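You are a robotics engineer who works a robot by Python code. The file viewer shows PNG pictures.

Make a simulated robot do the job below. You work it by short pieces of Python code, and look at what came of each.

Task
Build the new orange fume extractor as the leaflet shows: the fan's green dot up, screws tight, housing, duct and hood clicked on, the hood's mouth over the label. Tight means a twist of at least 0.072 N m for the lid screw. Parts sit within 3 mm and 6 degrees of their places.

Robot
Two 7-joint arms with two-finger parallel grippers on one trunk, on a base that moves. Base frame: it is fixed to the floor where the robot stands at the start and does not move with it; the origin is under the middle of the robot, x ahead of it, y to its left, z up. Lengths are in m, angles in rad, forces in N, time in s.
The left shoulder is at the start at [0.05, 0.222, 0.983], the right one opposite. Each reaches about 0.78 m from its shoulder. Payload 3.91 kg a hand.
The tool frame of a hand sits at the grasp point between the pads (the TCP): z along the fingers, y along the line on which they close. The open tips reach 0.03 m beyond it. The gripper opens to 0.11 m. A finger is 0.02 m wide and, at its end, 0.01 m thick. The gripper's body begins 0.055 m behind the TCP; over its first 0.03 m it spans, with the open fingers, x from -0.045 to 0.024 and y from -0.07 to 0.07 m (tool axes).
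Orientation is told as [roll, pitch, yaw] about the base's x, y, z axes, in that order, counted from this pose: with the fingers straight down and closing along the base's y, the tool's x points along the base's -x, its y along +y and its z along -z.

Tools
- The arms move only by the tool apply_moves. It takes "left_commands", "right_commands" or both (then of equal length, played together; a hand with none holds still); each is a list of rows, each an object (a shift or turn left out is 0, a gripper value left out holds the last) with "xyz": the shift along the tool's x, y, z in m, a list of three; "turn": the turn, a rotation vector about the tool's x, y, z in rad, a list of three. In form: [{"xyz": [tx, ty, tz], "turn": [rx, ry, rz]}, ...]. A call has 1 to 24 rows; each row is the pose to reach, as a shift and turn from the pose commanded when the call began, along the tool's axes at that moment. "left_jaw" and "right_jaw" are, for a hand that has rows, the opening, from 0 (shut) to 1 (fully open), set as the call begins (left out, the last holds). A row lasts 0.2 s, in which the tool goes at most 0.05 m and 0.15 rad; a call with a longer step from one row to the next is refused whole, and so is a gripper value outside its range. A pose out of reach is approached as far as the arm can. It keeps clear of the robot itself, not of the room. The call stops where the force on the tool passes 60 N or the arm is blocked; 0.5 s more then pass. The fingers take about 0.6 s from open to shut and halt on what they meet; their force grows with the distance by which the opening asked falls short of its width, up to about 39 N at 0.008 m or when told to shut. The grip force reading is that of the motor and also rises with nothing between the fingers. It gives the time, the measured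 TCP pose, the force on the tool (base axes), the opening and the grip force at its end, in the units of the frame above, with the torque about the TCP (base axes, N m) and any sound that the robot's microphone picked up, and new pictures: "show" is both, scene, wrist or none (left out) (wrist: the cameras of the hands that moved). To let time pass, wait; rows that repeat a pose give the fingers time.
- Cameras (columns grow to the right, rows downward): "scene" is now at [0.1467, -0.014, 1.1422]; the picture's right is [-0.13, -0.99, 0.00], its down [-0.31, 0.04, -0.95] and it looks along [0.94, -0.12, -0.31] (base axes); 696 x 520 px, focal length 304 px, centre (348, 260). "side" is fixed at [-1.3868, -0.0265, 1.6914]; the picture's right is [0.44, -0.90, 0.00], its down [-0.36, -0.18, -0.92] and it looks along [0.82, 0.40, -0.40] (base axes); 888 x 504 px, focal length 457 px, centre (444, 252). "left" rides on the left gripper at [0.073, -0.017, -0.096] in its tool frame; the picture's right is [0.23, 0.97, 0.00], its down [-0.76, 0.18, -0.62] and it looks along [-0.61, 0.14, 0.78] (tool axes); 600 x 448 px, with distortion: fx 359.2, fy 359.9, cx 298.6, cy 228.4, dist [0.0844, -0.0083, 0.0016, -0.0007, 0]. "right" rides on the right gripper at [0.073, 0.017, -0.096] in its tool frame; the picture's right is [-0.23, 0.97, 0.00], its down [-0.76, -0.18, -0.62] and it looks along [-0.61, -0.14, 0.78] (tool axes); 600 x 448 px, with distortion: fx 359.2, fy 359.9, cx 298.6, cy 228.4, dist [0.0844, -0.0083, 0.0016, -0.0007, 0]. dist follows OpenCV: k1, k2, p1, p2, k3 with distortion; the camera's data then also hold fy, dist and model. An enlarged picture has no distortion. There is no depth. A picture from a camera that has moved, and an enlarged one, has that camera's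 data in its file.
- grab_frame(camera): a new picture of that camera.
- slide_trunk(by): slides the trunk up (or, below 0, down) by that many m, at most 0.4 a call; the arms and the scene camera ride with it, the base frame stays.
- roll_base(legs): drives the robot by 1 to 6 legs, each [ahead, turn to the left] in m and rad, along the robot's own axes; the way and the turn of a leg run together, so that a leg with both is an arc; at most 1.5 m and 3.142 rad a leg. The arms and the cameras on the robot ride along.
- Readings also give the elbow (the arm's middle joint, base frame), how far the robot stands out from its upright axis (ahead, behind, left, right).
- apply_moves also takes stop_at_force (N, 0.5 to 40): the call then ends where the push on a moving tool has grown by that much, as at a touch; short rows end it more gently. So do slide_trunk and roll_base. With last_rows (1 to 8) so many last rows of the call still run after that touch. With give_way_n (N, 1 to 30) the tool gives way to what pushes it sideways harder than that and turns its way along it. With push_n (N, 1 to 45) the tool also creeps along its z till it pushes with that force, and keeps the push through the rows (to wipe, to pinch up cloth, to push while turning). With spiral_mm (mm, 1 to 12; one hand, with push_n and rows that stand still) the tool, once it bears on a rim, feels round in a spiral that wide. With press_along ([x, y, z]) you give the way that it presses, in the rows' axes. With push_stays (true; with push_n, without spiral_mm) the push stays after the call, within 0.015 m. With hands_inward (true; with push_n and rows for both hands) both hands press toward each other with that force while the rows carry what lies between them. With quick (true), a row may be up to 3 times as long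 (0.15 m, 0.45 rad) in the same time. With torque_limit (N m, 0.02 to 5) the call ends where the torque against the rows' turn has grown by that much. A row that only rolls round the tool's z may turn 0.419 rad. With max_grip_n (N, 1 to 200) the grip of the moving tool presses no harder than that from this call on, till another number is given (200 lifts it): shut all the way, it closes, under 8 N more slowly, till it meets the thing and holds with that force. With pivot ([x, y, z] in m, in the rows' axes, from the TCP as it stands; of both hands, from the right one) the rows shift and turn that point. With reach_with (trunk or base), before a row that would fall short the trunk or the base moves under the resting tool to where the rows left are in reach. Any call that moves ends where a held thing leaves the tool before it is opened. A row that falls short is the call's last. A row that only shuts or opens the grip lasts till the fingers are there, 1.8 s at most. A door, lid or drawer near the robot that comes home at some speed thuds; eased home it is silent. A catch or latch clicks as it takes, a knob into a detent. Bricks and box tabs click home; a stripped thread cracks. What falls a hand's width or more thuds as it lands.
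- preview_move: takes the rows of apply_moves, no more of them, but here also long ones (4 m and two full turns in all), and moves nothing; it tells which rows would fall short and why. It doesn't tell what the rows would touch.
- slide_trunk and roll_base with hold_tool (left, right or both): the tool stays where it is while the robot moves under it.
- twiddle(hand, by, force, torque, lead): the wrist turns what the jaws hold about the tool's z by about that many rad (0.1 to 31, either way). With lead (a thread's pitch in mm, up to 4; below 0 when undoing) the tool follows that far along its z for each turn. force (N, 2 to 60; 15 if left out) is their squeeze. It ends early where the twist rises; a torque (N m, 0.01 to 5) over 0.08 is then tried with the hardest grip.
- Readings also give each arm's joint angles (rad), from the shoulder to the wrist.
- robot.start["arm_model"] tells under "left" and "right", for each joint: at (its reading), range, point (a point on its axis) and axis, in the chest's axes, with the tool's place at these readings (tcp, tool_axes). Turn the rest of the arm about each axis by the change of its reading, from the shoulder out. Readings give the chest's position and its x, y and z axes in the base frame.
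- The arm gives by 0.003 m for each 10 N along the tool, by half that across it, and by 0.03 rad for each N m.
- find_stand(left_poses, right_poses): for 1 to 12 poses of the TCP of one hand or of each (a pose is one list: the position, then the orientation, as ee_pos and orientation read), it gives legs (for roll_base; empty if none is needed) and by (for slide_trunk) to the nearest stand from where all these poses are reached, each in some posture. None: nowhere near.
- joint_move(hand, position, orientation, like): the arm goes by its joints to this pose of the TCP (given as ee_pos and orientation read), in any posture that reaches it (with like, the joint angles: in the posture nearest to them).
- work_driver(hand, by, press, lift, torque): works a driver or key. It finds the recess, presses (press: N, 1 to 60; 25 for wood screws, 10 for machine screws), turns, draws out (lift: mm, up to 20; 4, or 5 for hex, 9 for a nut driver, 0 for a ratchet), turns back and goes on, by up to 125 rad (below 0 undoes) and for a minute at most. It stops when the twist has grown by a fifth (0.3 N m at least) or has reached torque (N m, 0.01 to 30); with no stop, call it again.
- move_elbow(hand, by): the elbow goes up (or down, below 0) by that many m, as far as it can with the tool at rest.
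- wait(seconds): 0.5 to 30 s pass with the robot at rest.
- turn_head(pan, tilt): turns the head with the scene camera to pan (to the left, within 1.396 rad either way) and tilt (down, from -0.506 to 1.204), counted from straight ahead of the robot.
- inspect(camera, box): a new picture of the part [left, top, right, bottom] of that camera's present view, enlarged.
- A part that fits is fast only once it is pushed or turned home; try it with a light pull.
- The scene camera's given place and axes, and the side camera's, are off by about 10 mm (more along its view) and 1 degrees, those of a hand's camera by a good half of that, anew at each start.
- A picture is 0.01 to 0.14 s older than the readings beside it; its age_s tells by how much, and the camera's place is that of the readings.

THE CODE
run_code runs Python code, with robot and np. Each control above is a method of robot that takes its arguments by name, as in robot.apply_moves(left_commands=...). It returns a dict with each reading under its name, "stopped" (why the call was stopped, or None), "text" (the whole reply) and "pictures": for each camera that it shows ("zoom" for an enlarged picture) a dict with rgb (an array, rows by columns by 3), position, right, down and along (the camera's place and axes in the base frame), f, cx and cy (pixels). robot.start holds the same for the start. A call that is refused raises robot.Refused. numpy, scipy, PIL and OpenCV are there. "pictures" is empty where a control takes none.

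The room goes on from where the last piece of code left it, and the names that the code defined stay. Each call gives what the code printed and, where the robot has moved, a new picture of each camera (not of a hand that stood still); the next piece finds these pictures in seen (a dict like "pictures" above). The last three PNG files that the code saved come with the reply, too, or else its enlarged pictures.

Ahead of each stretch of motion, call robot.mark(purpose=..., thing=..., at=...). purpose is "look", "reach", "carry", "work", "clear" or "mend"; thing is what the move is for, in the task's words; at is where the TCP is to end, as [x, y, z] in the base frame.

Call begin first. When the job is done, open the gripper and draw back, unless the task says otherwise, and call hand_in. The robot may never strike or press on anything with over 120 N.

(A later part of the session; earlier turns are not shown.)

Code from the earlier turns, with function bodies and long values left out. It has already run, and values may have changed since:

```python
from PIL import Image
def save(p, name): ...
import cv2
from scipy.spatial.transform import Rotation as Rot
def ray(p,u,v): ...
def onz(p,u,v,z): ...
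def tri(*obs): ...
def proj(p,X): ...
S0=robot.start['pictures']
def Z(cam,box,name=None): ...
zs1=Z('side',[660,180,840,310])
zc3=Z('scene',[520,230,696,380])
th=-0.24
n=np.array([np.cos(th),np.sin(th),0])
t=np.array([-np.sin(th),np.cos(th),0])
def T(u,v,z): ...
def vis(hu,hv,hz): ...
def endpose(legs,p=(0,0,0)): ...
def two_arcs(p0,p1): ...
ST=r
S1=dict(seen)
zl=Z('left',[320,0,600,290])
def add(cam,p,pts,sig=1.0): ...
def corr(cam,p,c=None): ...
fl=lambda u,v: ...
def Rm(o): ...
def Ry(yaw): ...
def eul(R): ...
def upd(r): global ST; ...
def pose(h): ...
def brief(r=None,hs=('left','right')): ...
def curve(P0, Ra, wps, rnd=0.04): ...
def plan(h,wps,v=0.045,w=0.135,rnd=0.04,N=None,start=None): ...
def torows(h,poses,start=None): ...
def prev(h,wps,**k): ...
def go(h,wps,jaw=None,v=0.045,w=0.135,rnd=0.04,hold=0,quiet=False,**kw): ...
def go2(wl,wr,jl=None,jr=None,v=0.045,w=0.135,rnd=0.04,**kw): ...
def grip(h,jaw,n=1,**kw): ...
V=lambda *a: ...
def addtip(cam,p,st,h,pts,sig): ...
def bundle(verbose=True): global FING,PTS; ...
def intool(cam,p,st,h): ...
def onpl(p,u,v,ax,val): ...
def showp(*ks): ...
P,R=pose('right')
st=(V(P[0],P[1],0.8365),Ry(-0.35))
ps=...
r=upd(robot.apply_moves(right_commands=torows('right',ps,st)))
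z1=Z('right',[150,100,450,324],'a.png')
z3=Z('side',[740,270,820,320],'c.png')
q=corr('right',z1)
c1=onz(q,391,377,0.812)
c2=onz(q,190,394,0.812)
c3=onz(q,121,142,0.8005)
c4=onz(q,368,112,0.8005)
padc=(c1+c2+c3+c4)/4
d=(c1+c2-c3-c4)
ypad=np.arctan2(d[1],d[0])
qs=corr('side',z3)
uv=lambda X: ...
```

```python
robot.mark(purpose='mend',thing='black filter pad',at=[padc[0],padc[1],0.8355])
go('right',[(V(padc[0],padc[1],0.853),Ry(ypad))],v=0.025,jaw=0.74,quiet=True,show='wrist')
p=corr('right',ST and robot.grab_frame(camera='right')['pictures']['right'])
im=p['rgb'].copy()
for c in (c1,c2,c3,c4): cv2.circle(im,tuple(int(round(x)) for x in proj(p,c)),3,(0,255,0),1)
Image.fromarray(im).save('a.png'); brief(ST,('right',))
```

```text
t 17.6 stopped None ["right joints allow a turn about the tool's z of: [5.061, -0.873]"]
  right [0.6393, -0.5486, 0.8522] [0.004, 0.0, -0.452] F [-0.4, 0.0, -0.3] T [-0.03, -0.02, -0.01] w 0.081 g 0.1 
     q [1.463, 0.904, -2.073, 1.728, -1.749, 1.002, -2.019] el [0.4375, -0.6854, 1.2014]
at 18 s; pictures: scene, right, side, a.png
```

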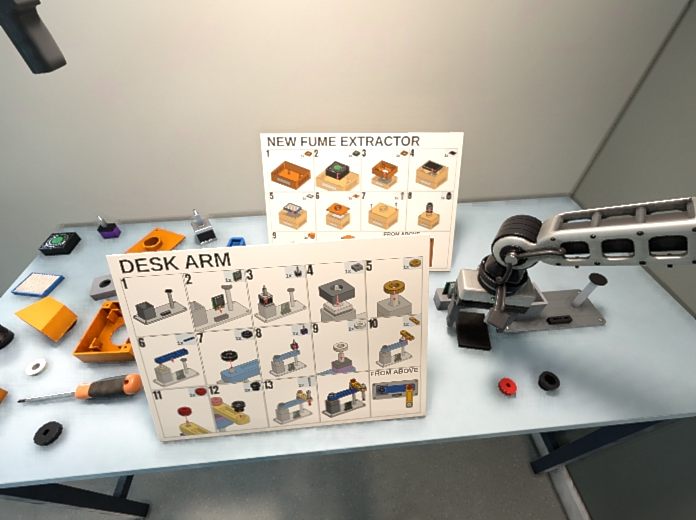

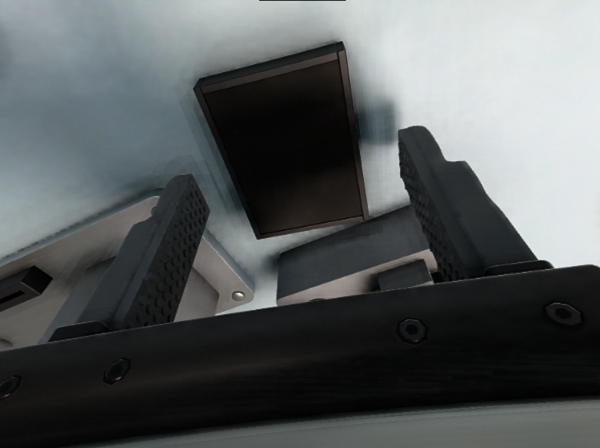

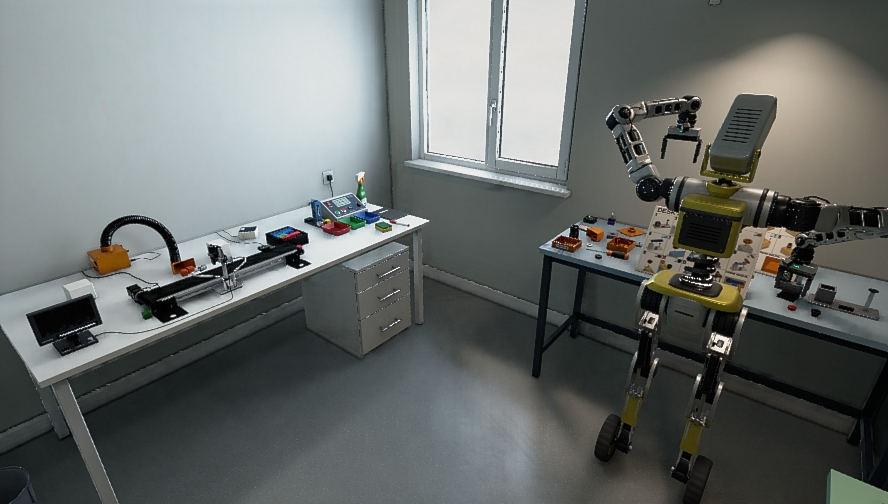

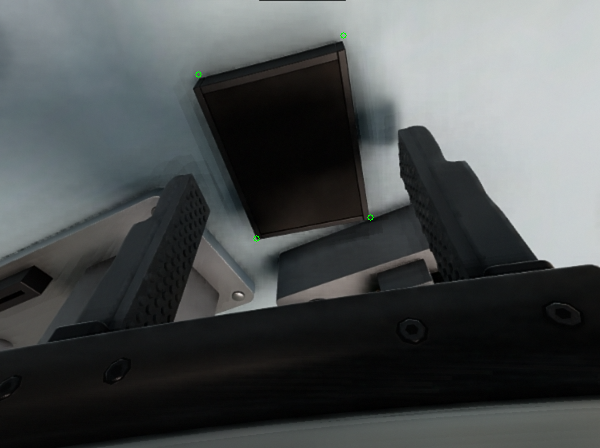

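```python
robot.mark(purpose='reach',thing='black filter pad',at=[padc[0],padc[1],0.8355])
r=go('right',[(V(padc[0],padc[1]-0.0003,0.8352),Ry(ypad))],v=0.012,stop_at_force=6)
if not r['stopped']:
    grip('right',0,max_grip_n=15)
```

```text
t 18.8 stopped None ["right joints allow a turn about the tool's z of: [5.061, -0.873]"]
  right [0.639, -0.5509, 0.8349] [-0.008, -0.001, -0.442] F [0.6, -0.6, -0.3] T [0.04, -0.01, -0.01] w 0.081 g 0.1 
     q [1.426, 0.883, -2.08, 1.689, -1.77, 0.972, -2.026] el [0.4418, -0.6802, 1.1922]
t 20.3 stopped None ["right joints allow a turn about the tool's z of: [5.061, -0.873]"]
  right [0.639, -0.5507, 0.835] [-0.006, -0.001, -0.442] F [0.0, 0.2, 0.8] T [-0.03, -0.04, -0.05] w 0.0574 g 13.6 
     q [1.426, 0.883, -2.08, 1.689, -1.77, 0.974, -2.026] el [0.4418, -0.6802, 1.1922]
at 20 s; pictures: scene, right, side
```

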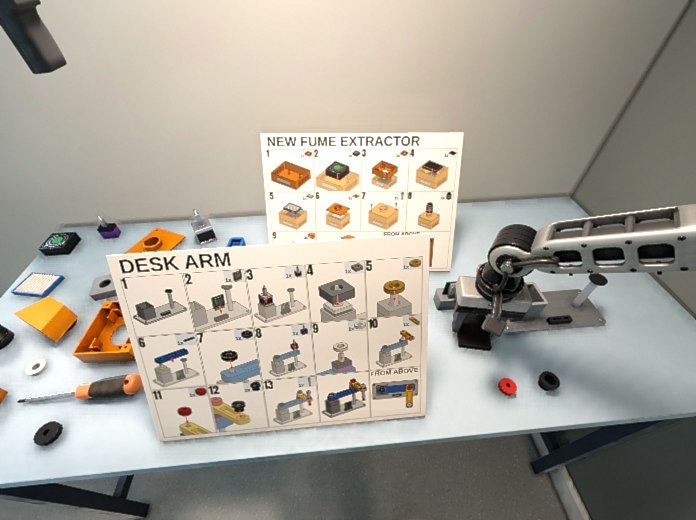

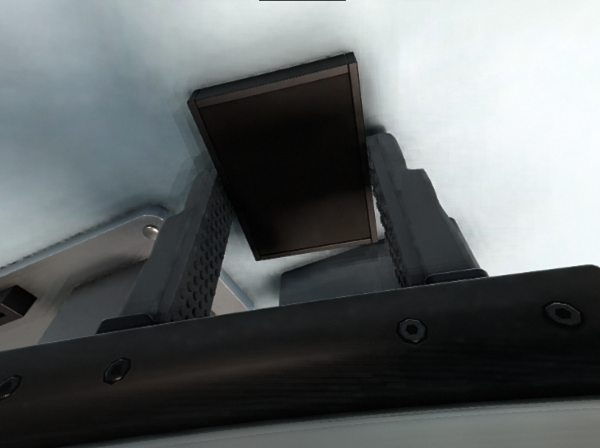

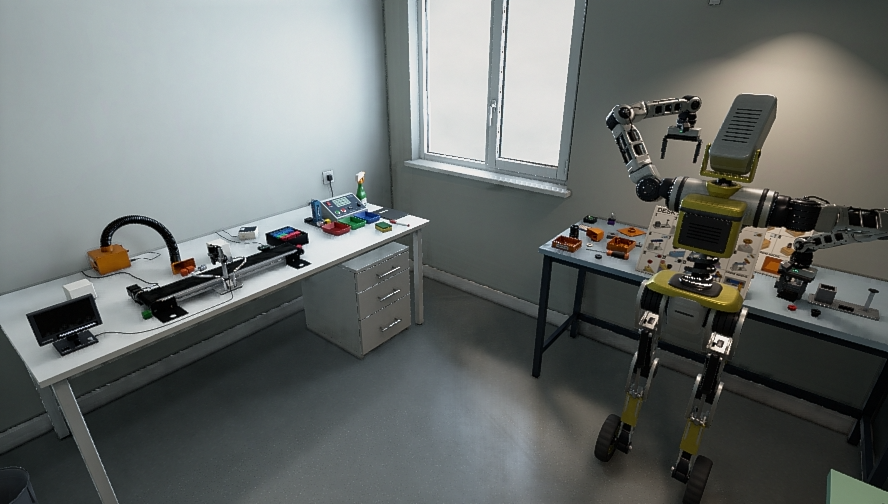

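```python
PADG=ST; PADPIC=seen['right']
zsd=Z('side',[500,140,660,280],'a.png')
sc0=corr('scene',S0['scene']); sd=corr('side',S0['side'])
print('sill',[uv(tri((sc0,*a),(sd,*b))[0]) for a,b in [((183,215),(569,190)),((180,224),(566,197))]])
print('wall',[uv(onz(sd,*a,0)) for a in [(425,276),(530,316),(845,432)]],[uv(onz(sc0,*a,0)) for a in [(0,402),(300,428)]])
sc1=corr('scene',S1['scene']); l1=corr('left',S1['left'])
print('table back',[uv(onz(sc1,*a,0.8)) for a in [(64,224),(230,213),(570,197)]])
print('table front',[uv(onz(sc1,*a,0.8)) for a in [(0,487),(300,456),(690,416)]])
print('table left',[uv(onz(l1,*a,0.8)) for a in [(490,248),(550,165),(598,100)]])
print('other table',[uv(onz(sd,*a,0)) for a in [(420,324),(361,358),(410,330)]], uv(onz(sd,430,221,0.75)),uv(onz(sd,38,388,0.75)))
ql=corr('left',zl)
for nme,a,z in [('s1',(371,194),0.815),('s2',(397,199),0.815),('filt',(183,125),0.812),('duct',(103,196),0.855),('handle end',(353,392),0.815),('handle front',(248,373),0.815)]:
    X=onz(ql,*fl(*a),z); print(nme,X,uv(X))
```

```text
sill [(1.172, 0.778, 0.926), (1.14, 0.775, 0.895)]
wall [(1.11, 1.907, 0.0), (1.13, 0.936, 0.0), (1.196, -0.776, 0.0)] [(1.08, 1.857, 0.0), (1.125, 0.364, 0.0)]
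table back [(1.162, 0.637, 0.8), (1.179, 0.179, 0.8), (1.182, -0.836, 0.8)]
table front [(0.549, 0.379, 0.8), (0.56, -0.054, 0.8), (0.577, -0.686, 0.8)]
table left [(1.023, 0.639, 0.8), (0.812, 0.625, 0.8), (0.692, 0.617, 0.8)]
other table [(0.559, 1.451, 0.0), (0.057, 1.469, -0.0), (0.463, 1.453, 0.0)] (0.585, 1.375, 0.75) (-1.297, 1.298, 0.75)
s1 [0.9297 0.0618 0.815 ] (0.888, 0.281, 0.815)
s2 [0.9231 0.0303 0.815 ] (0.889, 0.249, 0.815)
filt [1.0328 0.321  0.812 ] (0.927, 0.557, 0.812)
duct [0.9039 0.351  0.855 ] (0.795, 0.556, 0.855)
handle end [0.7168 0.0543 0.815 ] (0.683, 0.223, 0.815)
handle front [0.7329 0.1586 0.815 ] (0.674, 0.328, 0.815)
at 20 s; pictures: a.png
```

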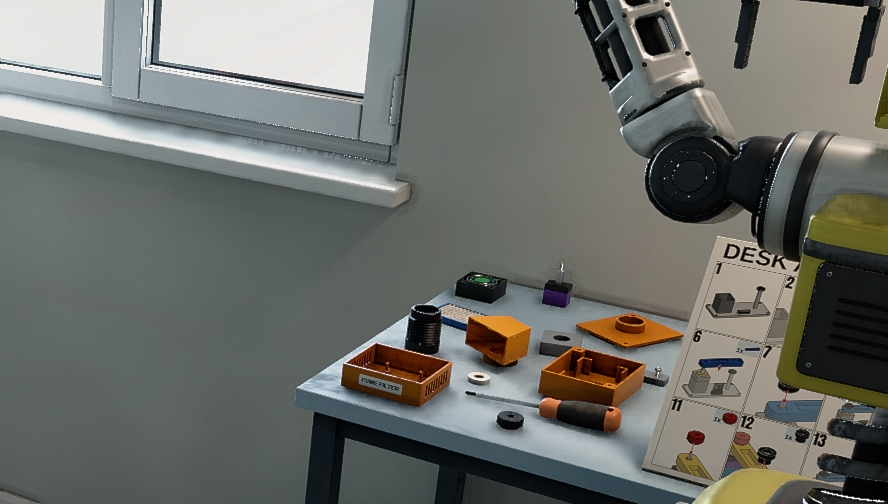

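```python
def rob(): return np.array(ST['robot x, y, heading'],float)
def chest(dx,dy,z):
    x,y,h=rob(); return V(x+dx*np.cos(h)-dy*np.sin(h),y+dx*np.sin(h)+dy*np.cos(h),z)
P,R=pose('right')
STAND=np.r_[T(0.56,0.815,0)[:2],-1.75]
robot.mark(purpose='carry',thing='black filter pad',at=[0.80,0.35,0.88])
go('right',[(P+V(-0.004,0.002,0.14),R),(chest(0.30,-0.23,1.17),Ry(rob()[2]))],rnd=0.08)
def uvh(p): X=V(p[0],p[1],0); return np.array([X@n,X@t,p[2]-th])
legs=[[-0.28,0.2],[0.2,1.355],[0.82,0.0],[0.43,-2.15]]
for i in range(1,5): print(uvh(endpose(legs[:i],rob())))
```

```text
t 22.8 stopped None ["right joints allow a turn about the tool's z of: [5.236, -1.047]"]
  right [0.5364, -0.4866, 1.1719] [0.0, 0.004, -0.228] F [0.6, -0.7, 0.3] T [0.0, -0.03, 0.01] w 0.0573 g 13.8 
     q [2.197, 1.133, -1.721, 2.276, -1.091, 1.721, -1.972] el [0.3553, -0.7051, 1.3132]
[ 0.0553 -0.1528  0.217 ]
[ 0.1711 -0.0085  1.572 ]
[0.1701 0.8115 1.572 ]
[ 0.4794  0.9792 -0.578 ]
at 23 s; pictures: scene, right, side
```

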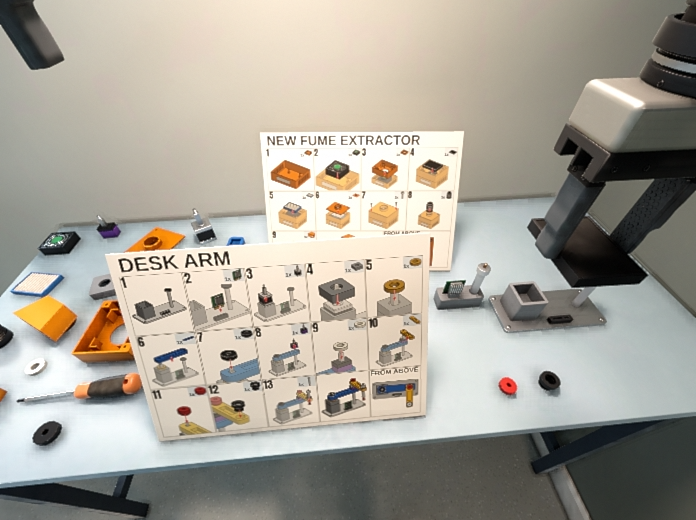

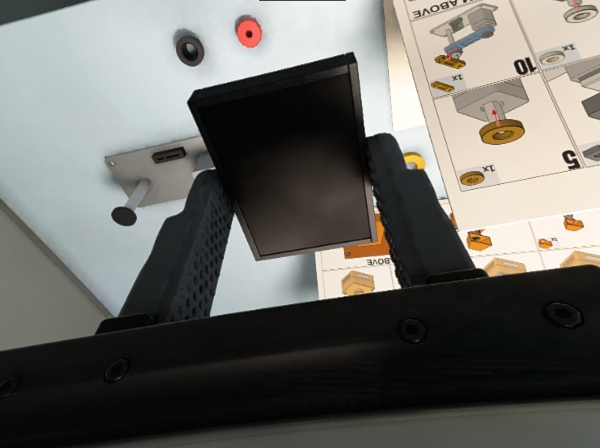

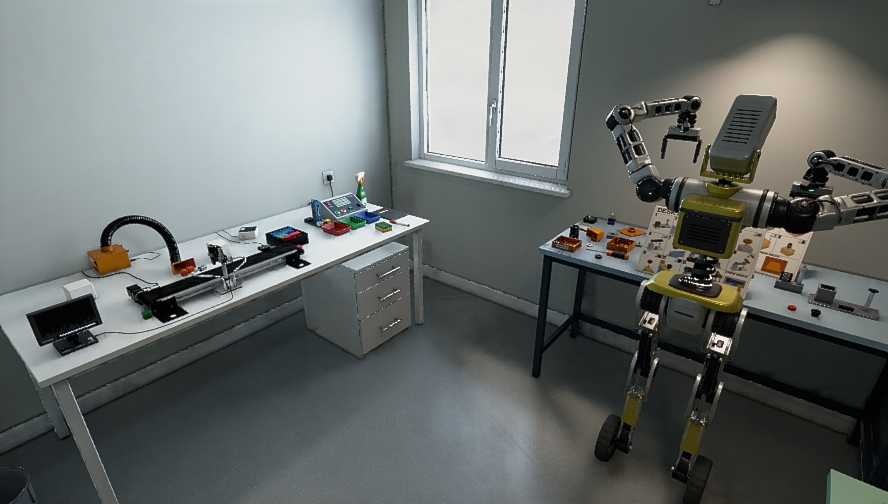

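```python
legs=[[-0.28,0.2],[0.2,1.355],[0.80,0.0],[0.2,-1.0]]
print(uvh(endpose(legs,rob())))
r=upd(robot.roll_base(legs=legs)); brief(r); print(r['robot x, y, heading'],uvh(rob()),r['stands out'])
```

```text
[0.2619 0.9599 0.572 ]
t 34.7 stopped None []
  left [0.7513, 1.1718, 1.316] [0.001, -0.003, 0.335] F [-0.6, 0.2, -0.6] T [-0.01, -0.03, -0.02] w 0.1099 g 0.1 
     q [-0.253, 2.456, 0.806, 1.768, 2.485, -1.686, 0.745] el [0.4841, 1.2753, 1.4569]
  right [0.8554, 0.7359, 1.1706] [-0.002, -0.001, 0.325] F [0.3, -0.4, 0.5] T [0.04, 0.01, -0.05] w 0.0573 g 13.7 
     q [2.196, 1.136, -1.716, 2.283, -1.096, 1.721, -1.969] el [0.8183, 0.4566, 1.3104]
[0.4994, 0.8545, 0.331] [0.282  0.9487 0.571 ] [0.389, 0.293, 0.474, 0.545]
at 35 s; pictures: scene, right, left, side
```

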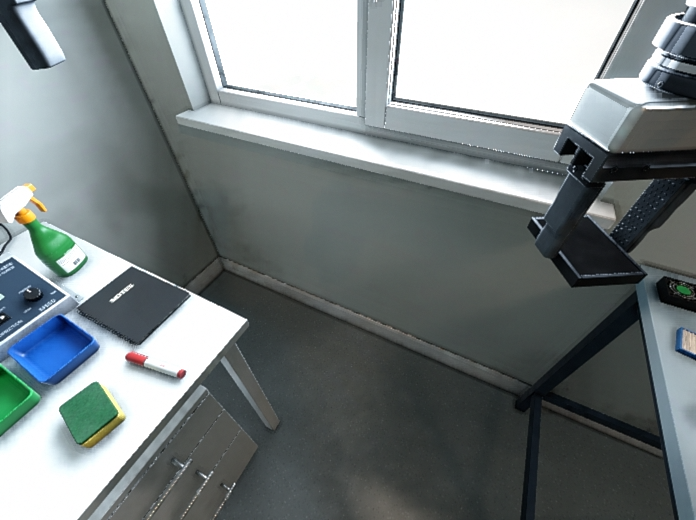

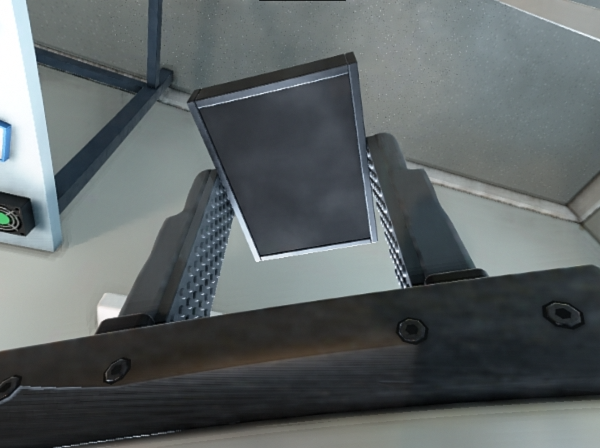

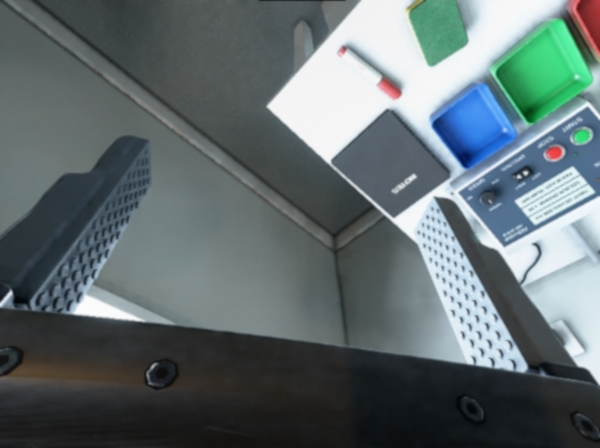

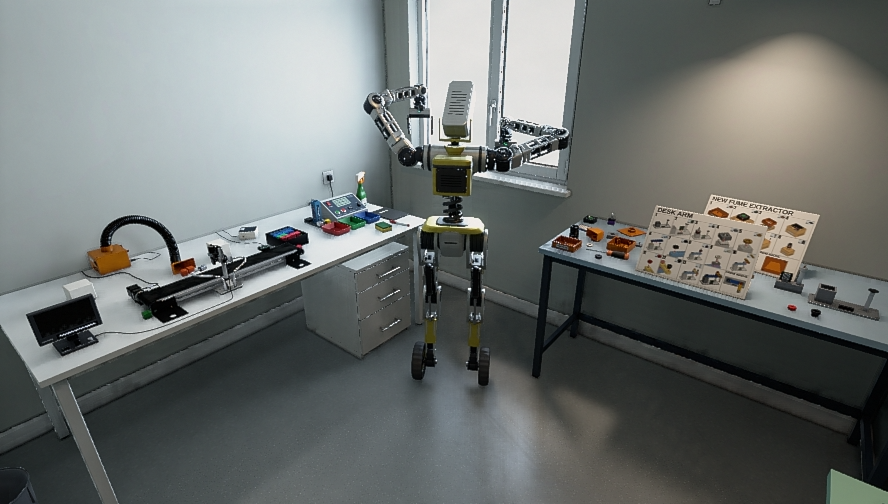

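```python
S5=dict(seen)
sc=corr('scene',S5['scene']); lf=corr('left',S5['left'])
print('white corner',uv(tri((sc,248,320),(lf,267,106))[0]))
print('floor corner',uv(onz(sc,221,268,0)),uv(onz(sc,515,398,0)))
print('sill',[uv(onz(sc,*a,0.925)) for a in [(177,116),(400,168),(615,222)]], [uv(onz(sc,*a,0.925)) for a in [(210,104)]])
print('table edge',[uv(onz(sc,*a,0.8)) for a in [(638,290),(655,400),(678,500)]])
AM=robot.start['arm_model']
def fk(h,q,full=False):
    m=AM[h]; R=np.eye(3); p=np.zeros(3); pts=[];axs=[]
    for i in range(7):
        a=np.array(m['axis'][i]); a=a/np.linalg.norm(a); c=np.array(m['point'][i])
        pts.append(R@c+p); axs.append(R@a)
        Ri=Rot.from_rotvec(a*(q[i]-m['at'][i])).as_matrix()
        p=p+R@(c-Ri@c); R=R@Ri
    P=R@np.array(m['tcp'])+p; Rt=R@np.array(m['tool_axes']).T
    return (P,Rt,np.array(pts),np.array(axs)) if full else (P,Rt)
def chestT(st=None):
    st=st or ST; return np.array(st['chest position']),np.array(st['chest axes']).T
C,RC=chestT()
for h in('left','right'):
    P,R,pts,_=fk(h,ST[h+'_joint angles'],True); print(h,C+RC@P,ST[h+'_ee_pos'],eul(RC@R),C+RC@pts[3],ST[h+'_elbow'])
print(RC)
```

```text
white corner (0.612, 1.405, 0.726)
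floor corner (1.089, 2.265, 0.0) (1.12, 0.619, 0.0)
sill [(1.06, 2.052, 0.925), (1.086, 1.235, 0.925), (1.087, 0.754, 0.925)] [(1.196, 2.034, 0.925)]
table edge [(1.05, 0.646, 0.8), (0.787, 0.645, 0.8), (0.642, 0.635, 0.8)]
left [0.7509 1.1713 1.3163] [0.7513, 1.1718, 1.316] [-0.0002 -0.0024  0.3361] [0.4849 1.273  1.4568] [0.4841, 1.2753, 1.4569]
right [0.855  0.7341 1.1715] [0.8554, 0.7359, 1.1706] [-0.0024 -0.0001  0.3246] [0.8163 0.4531 1.31  ] [0.8183, 0.4566, 1.3104]
[[ 0.9448 -0.3276  0.    ]
 [ 0.3276  0.9448  0.    ]
 [ 0.      0.      1.    ]]
at 35 s; pictures: none, as the robot has not moved
```

```python
STAND=np.r_[T(0.555,0.815,0)[:2],-1.76]
legs=two_arcs(rob(),STAND); print(legs,[uvh(endpose(legs[:i],rob())) for i in (1,2)])
r=upd(robot.slide_trunk(by=-0.15))
r=upd(robot.roll_base(legs=legs)); brief(r); print(r['robot x, y, heading'],uvh(rob()),r['stands out'],r['chest position'])
r=upd(robot.turn_head(pan=0.65,tilt=0.9)); print(r['head pan, tilt'])
```

```text
[[0.1836991637980999, -1.0108712955598598], [0.1836991637980999, -1.0801287044401402]] [array([ 0.4576,  0.9602, -0.4399]), array([ 0.555,  0.815, -1.52 ])]
t 46.0 stopped stopped in leg 2: the robot was blocked (the scanner: something stands in the base's way); the commanded pose is now the measured one ['stops so far: 1', "stopped in leg 2: the robot was blocked (the scanner: something stands in the base's way); the commanded pose is now the measured one"]
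  left [1.0317, 0.4808, 1.1658] [0.001, -0.001, -1.274] F [-0.1, -0.2, 0.5] T [0.02, -0.02, 0.02] w 0.1099 g 0.0 
     q [-0.253, 2.457, 0.806, 1.766, 2.487, -1.688, 0.744] el [1.1443, 0.7417, 1.3069]
  right [0.5922, 0.3924, 1.0214] [-0.002, 0.0, -1.282] F [0.1, -0.4, -0.4] T [0.02, 0.0, -0.05] w 0.0573 g 13.6 
     q [2.197, 1.134, -1.716, 2.281, -1.094, 1.721, -1.969] el [0.3139, 0.4408, 1.1617]
[0.7253, 0.7468, -1.274] [ 0.527   0.8978 -1.034 ] [0.389, 0.293, 0.474, 0.545] [0.7256, 0.7446, 1.0781]
[0.649, 0.902]
at 47 s; pictures: scene, right, left, side
```

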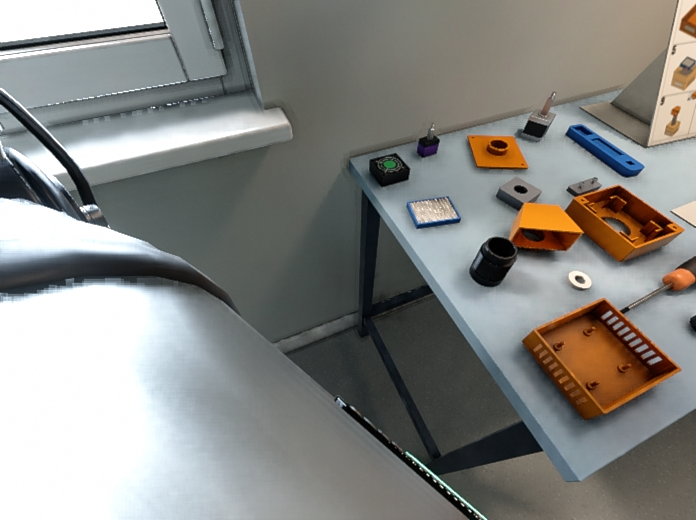

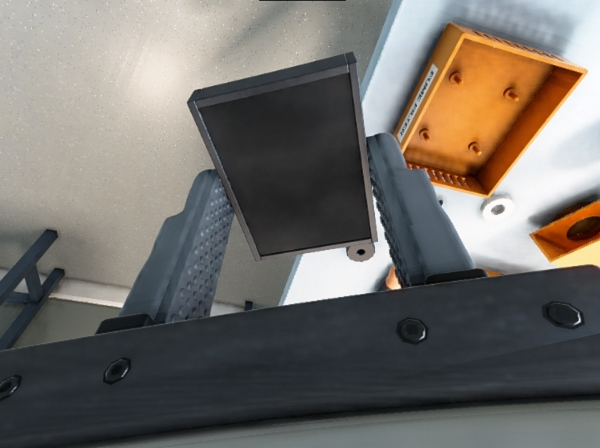

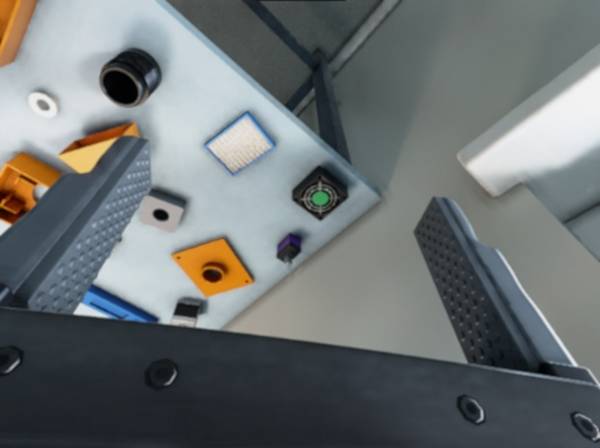

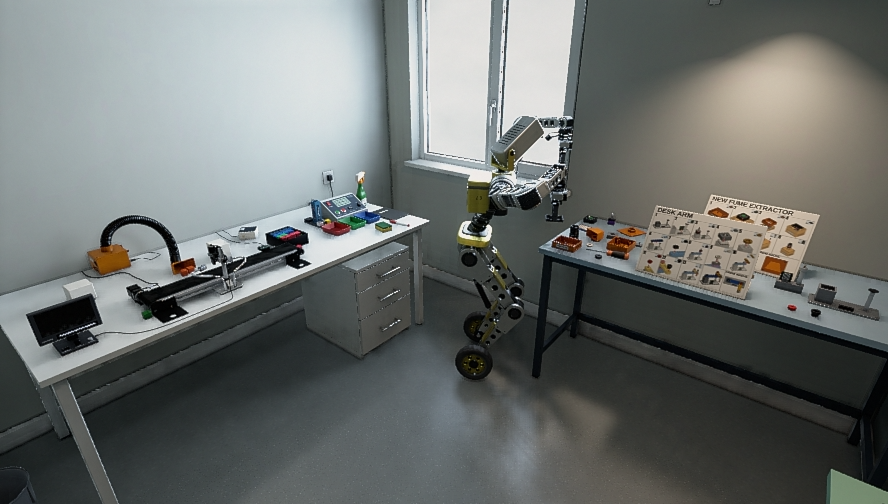

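```python
S6=dict(seen); ST6=ST
zb=Z('side',[430,210,630,400],'a.png')
def PZ(u,v,z,yaw): return [*map(float,T(u,v,z)),0,0,yaw]
tg=dict(fan=(1.066,0.58,0.84),base=(0.638,0.515,0.85),housing=(0.79,0.30,0.85),filt=(0.927,0.557,0.835),lid=(1.047,0.339,0.84),screw=(0.889,0.25,0.845),drv=(0.675,0.32,0.835),duct=(0.795,0.556,0.86),hood=(0.82,0.445,0.86))
def fs(L=(),Rr=(),yaw=-1.3):
    k={}
    if L: k['left_poses']=[PZ(*tg[a],yaw) for a in L]
    if Rr: k['right_poses']=[PZ(*tg[a],yaw) for a in Rr]
    r=robot.find_stand(**k)
    if r.get('legs') is None: print(L,Rr,r['text']); return
    print(L,Rr,'->',uvh(endpose(r['legs'],rob())),r['by'],r['legs'])
fs(['fan','base'])
fs(['lid','base'])
fs(['housing','base'])
fs(['screw','base'])
fs(['fan','base','housing','filt','lid','screw','drv','duct','hood'],['base'])
fs(['base','housing','filt','lid','screw','drv','duct','hood'],['base'])
fs(['base','filt','duct','hood'],['base','housing','screw','drv'],-0.5)
fs(['base','fan','filt','duct','hood'],['base','housing','screw','drv','lid'],-0.5)
fs([],['lid'],-0.5)
fs(['lid'],[],-0.5)
```

```text
['fan', 'base'] () -> [ 0.5915  0.9361 -1.296 ] 0.0 [[0.0, -1.571], [-0.075, 0.0], [0.0, 1.309]]
['lid', 'base'] () -> [ 0.7587  0.9486 -2.081 ] 0.0 [[0.0, 1.25], [0.2372, 0.0], [0.0, -2.297]]
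['housing', 'base'] () -> [ 0.2167  0.5391 -1.034 ] 0.0 [[0.0, -1.25], [0.4743, 0.0], [0.0, 1.25]]
['screw', 'base'] () -> [ 0.3061  0.2425 -1.034 ] 0.0 [[0.0, -0.862], [0.6915, 0.0], [0.0, 0.862]]
['fan', 'base', 'housing', 'filt', 'lid', 'screw', 'drv', 'duct', 'hood'] ['base'] -> [ 0.7587  0.9486 -2.081 ] 0.0 [[0.0, 1.25], [0.2372, 0.0], [0.0, -2.297]]
['base', 'housing', 'filt', 'lid', 'screw', 'drv', 'duct', 'hood'] ['base'] -> [ 0.7587  0.9486 -2.081 ] 0.0 [[0.0, 1.25], [0.2372, 0.0], [0.0, -2.297]]
['base', 'filt', 'duct', 'hood'] ['base', 'housing', 'screw', 'drv'] -> [0.3321 0.3454 0.013 ] 0.0 [[0.0, -0.876], [0.5858, 0.0], [0.0, 1.923]]
['base', 'fan', 'filt', 'duct', 'hood'] ['base', 'housing', 'screw', 'drv', 'lid'] legs: None
by: None
[] ['lid'] -> [0.7587 0.9486 0.014 ] 0.0 [[0.0, 1.25], [0.2372, 0.0], [0.0, -0.202]]
['lid'] [] -> [ 0.7587  0.9486 -2.081 ] 0.0 [[0.0, 1.25], [0.2372, 0.0], [0.0, -2.297]]
at 47 s; pictures: scene, side, a.png
```

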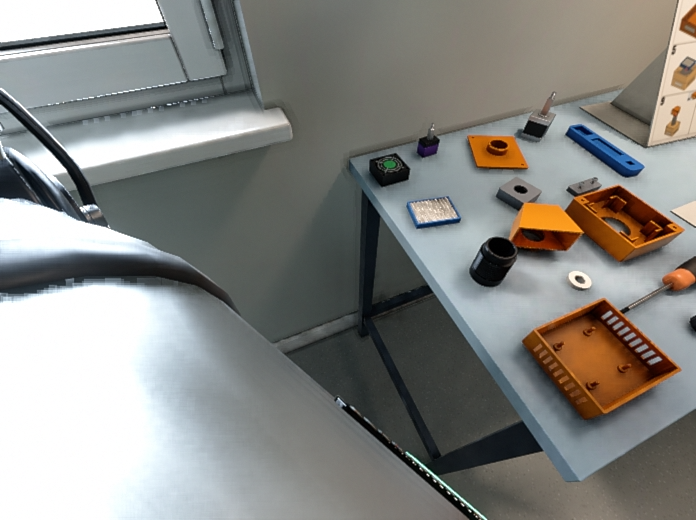

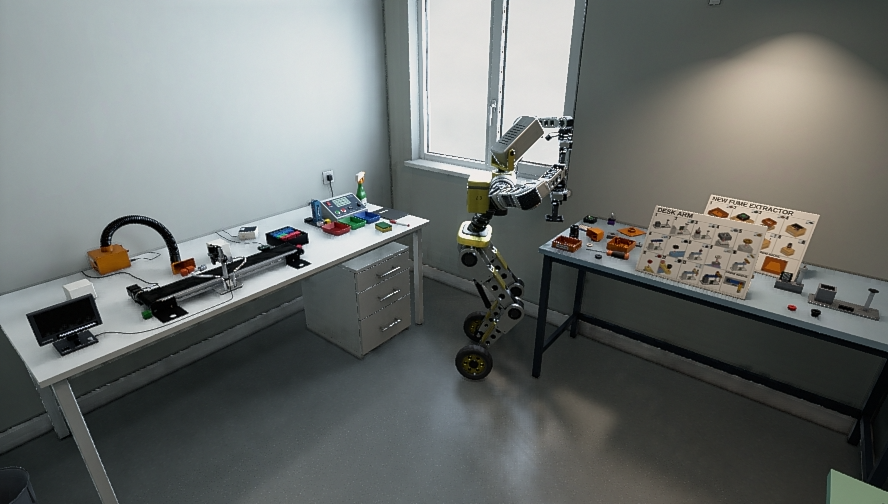

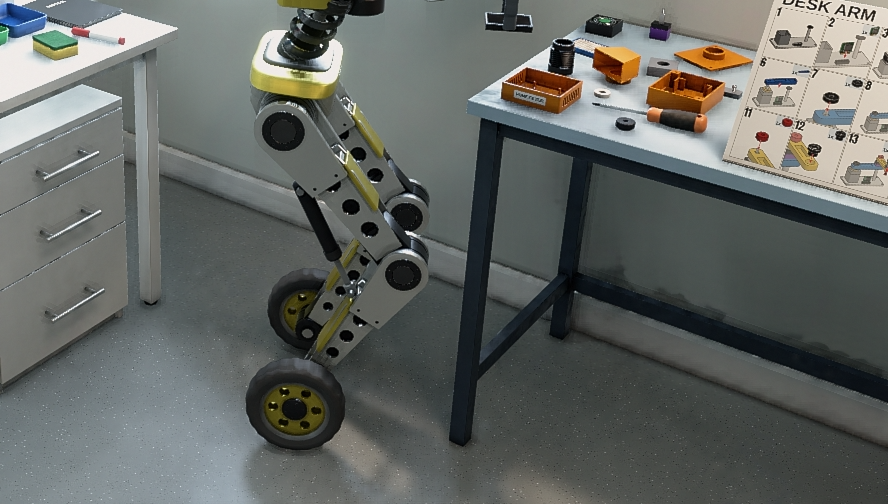

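```python
qs=corr('side',zb); C,RC=chestT()
def inrob(X): return RC.T@(X-V(C[0],C[1],0))
for nme,a,lat in [('rknee',(402,273),-0.20),('rwheel',(294,409),-0.24),('rhip',(284,131),-0.22),('lknee',(407,217),0.11),('lwheel',(303,305),0.18),('rknee front',(429,268),-0.18)]:
    o,d=ray(qs,*a); o=inrob(o); d=RC.T@d
    print(nme,[ (o+d*(l-o[1])/d[1]).round(3) for l in (lat-0.04,lat,lat+0.04)])
print('leg foot',uv(onz(qs,449,441,0)),uv(onz(qs,463,446,0)),uv(onz(qs,471,439,0)),uv(onz(qs,551,335,0)),uv(onz(qs,562,340,0)))
def probe(u,v,hr,reach=0.545):
    h=hr+th; c=T(u,v,0); f=V(np.cos(h),np.sin(h),0); l=V(-np.sin(h),np.cos(h),0)
    def pz(sh,a,s): 
        X=c+0.05*f+sh*0.222*l+reach*(np.cos(a)*f+np.sin(a)*l); return [float(X[0]),float(X[1]),0.86,0,0,float(h+s)]
    r=robot.find_stand(left_poses=[pz(1,0,0),pz(1,0.9,0.5),pz(1,-0.6,-0.3)],right_poses=[pz(-1,0,0),pz(-1,-0.9,-0.5),pz(-1,0.6,0.3)])
    print((u,v,hr),'->',None if r.get('legs') is None else (uvh(endpose(r['legs'],rob())),r['by']))
for c in [(0.6,0.95,-1.55),(0.6,0.88,-1.55),(0.6,0.81,-1.55),(0.55,0.85,-1.55),(0.85,0.88,-1.55),(0.85,0.82,-1.55),(0.7,0.88,-1.8),(0.75,0.88,-1.8),(0.7,0.92,-2.08),(0.65,0.9,-2.08),(0.45,0.8,-1.55),(0.3,0.6,-1.55)]:
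    probe(*c)
```

```text
rknee [array([ 0.15 , -0.24 ,  0.483]), array([ 0.151, -0.2  ,  0.459]), array([ 0.152, -0.16 ,  0.435])]
rwheel [array([-0.042, -0.28 ,  0.171]), array([-0.046, -0.24 ,  0.14 ]), array([-0.049, -0.2  ,  0.109])]
rhip [array([-0.08 , -0.26 ,  0.772]), array([-0.084, -0.22 ,  0.753]), array([-0.088, -0.18 ,  0.734])]
lknee [array([0.157, 0.07 , 0.436]), array([0.157, 0.11 , 0.414]), array([0.158, 0.15 , 0.393])]
lwheel [array([-0.065,  0.14 ,  0.145]), array([-0.068,  0.18 ,  0.119]), array([-0.071,  0.22 ,  0.093])]
rknee front [array([ 0.201, -0.22 ,  0.487]), array([ 0.202, -0.18 ,  0.463]), array([ 0.204, -0.14 ,  0.44 ])]
leg foot (0.574, 0.599, 0.0) (0.579, 0.568, 0.0) (0.61, 0.567, -0.0) (1.083, 0.611, 0.0) (1.081, 0.581, 0.0)
(0.6, 0.95, -1.55) -> (array([ 0.5915,  0.9361, -1.558 ]), 0.0)
(0.6, 0.88, -1.55) -> None
(0.6, 0.81, -1.55) -> None
(0.55, 0.85, -1.55) -> None
(0.85, 0.88, -1.55) -> None
(0.85, 0.82, -1.55) -> None
(0.7, 0.88, -1.8) -> None
(0.75, 0.88, -1.8) -> None
(0.7, 0.92, -2.08) -> None
(0.65, 0.9, -2.08) -> None
(0.45, 0.8, -1.55) -> None
(0.3, 0.6, -1.55) -> (array([ 0.3321,  0.3454, -1.296 ]), 0.0)
at 47 s; pictures: scene, side
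```

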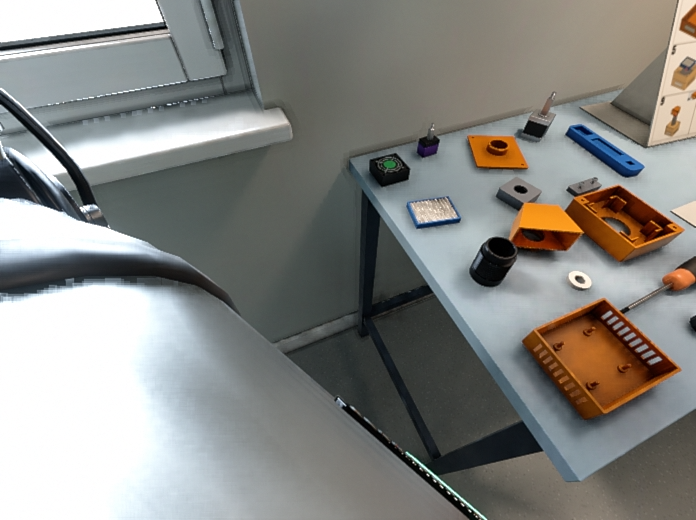

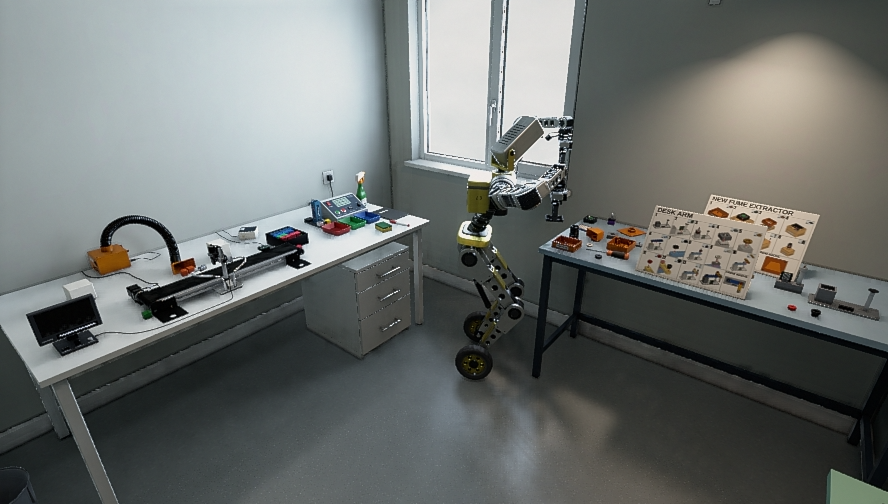

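```python
zA=Z('scene',[515,290,690,422],'a.png')
zB=Z('right',[380,10,600,205],'b.png')
zC=Z('scene',[355,140,430,196],'c.png')
```

```text
at 47 s; pictures: a.png, b.png, c.png
```

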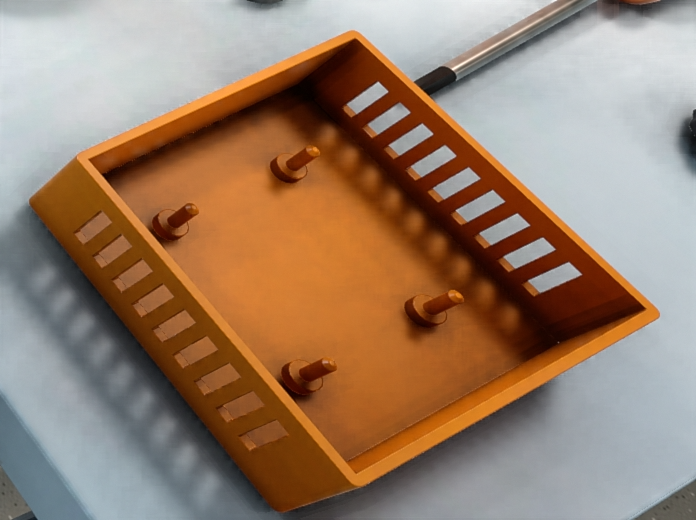

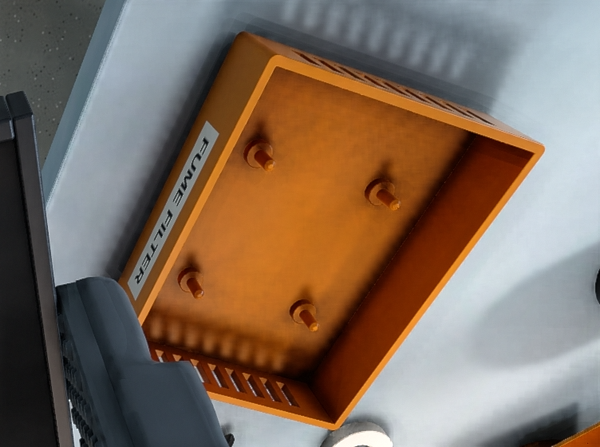

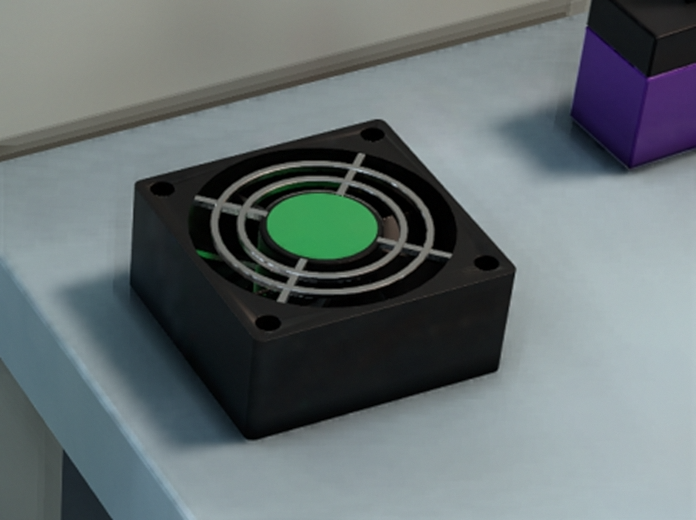

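```python
zD=Z('scene',[560,168,690,266],'a.png')
zE=Z('scene',[460,120,560,195],'b.png')
zF=Z('scene',[400,185,590,300],'c.png')
```

```text
at 47 s; pictures: a.png, b.png, c.png
```

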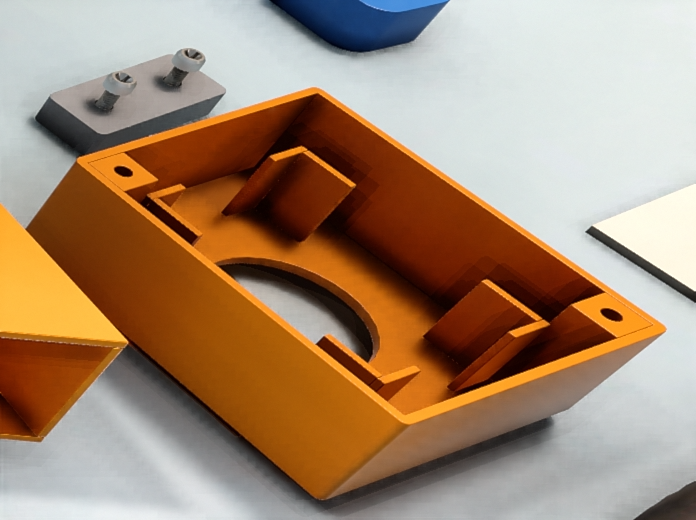

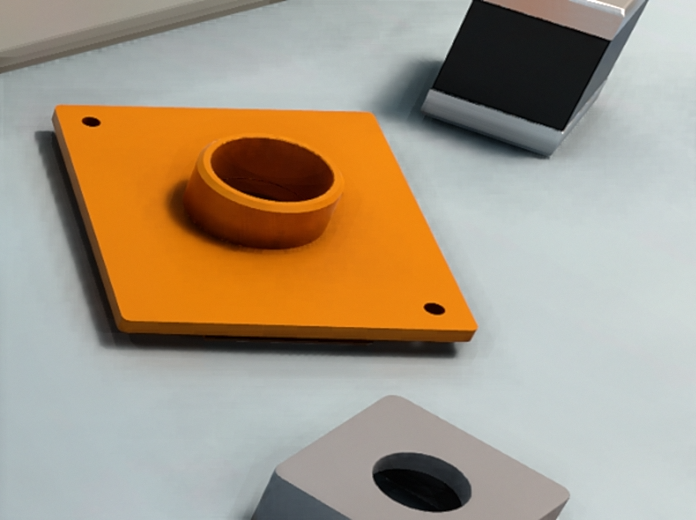

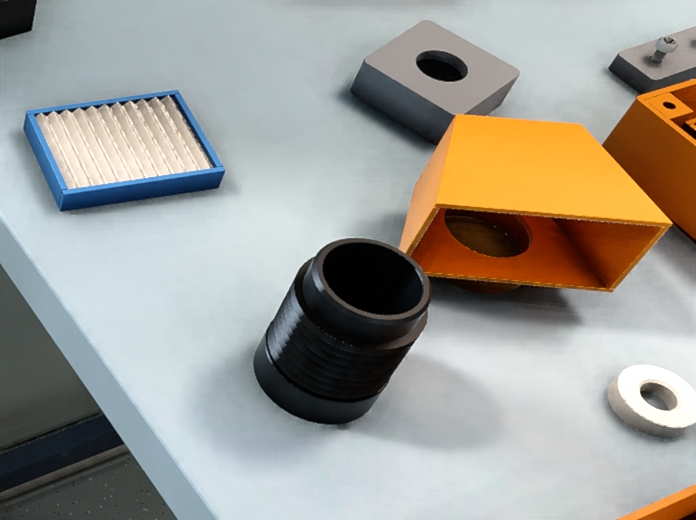

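```python
zG=Z('left',[270,150,380,232],'a.png')
zH=Z('left',[140,100,300,310],'b.png')
zI=Z('side',[575,205,625,235],'c.png')
```

```text
at 47 s; pictures: a.png, b.png, c.png
```

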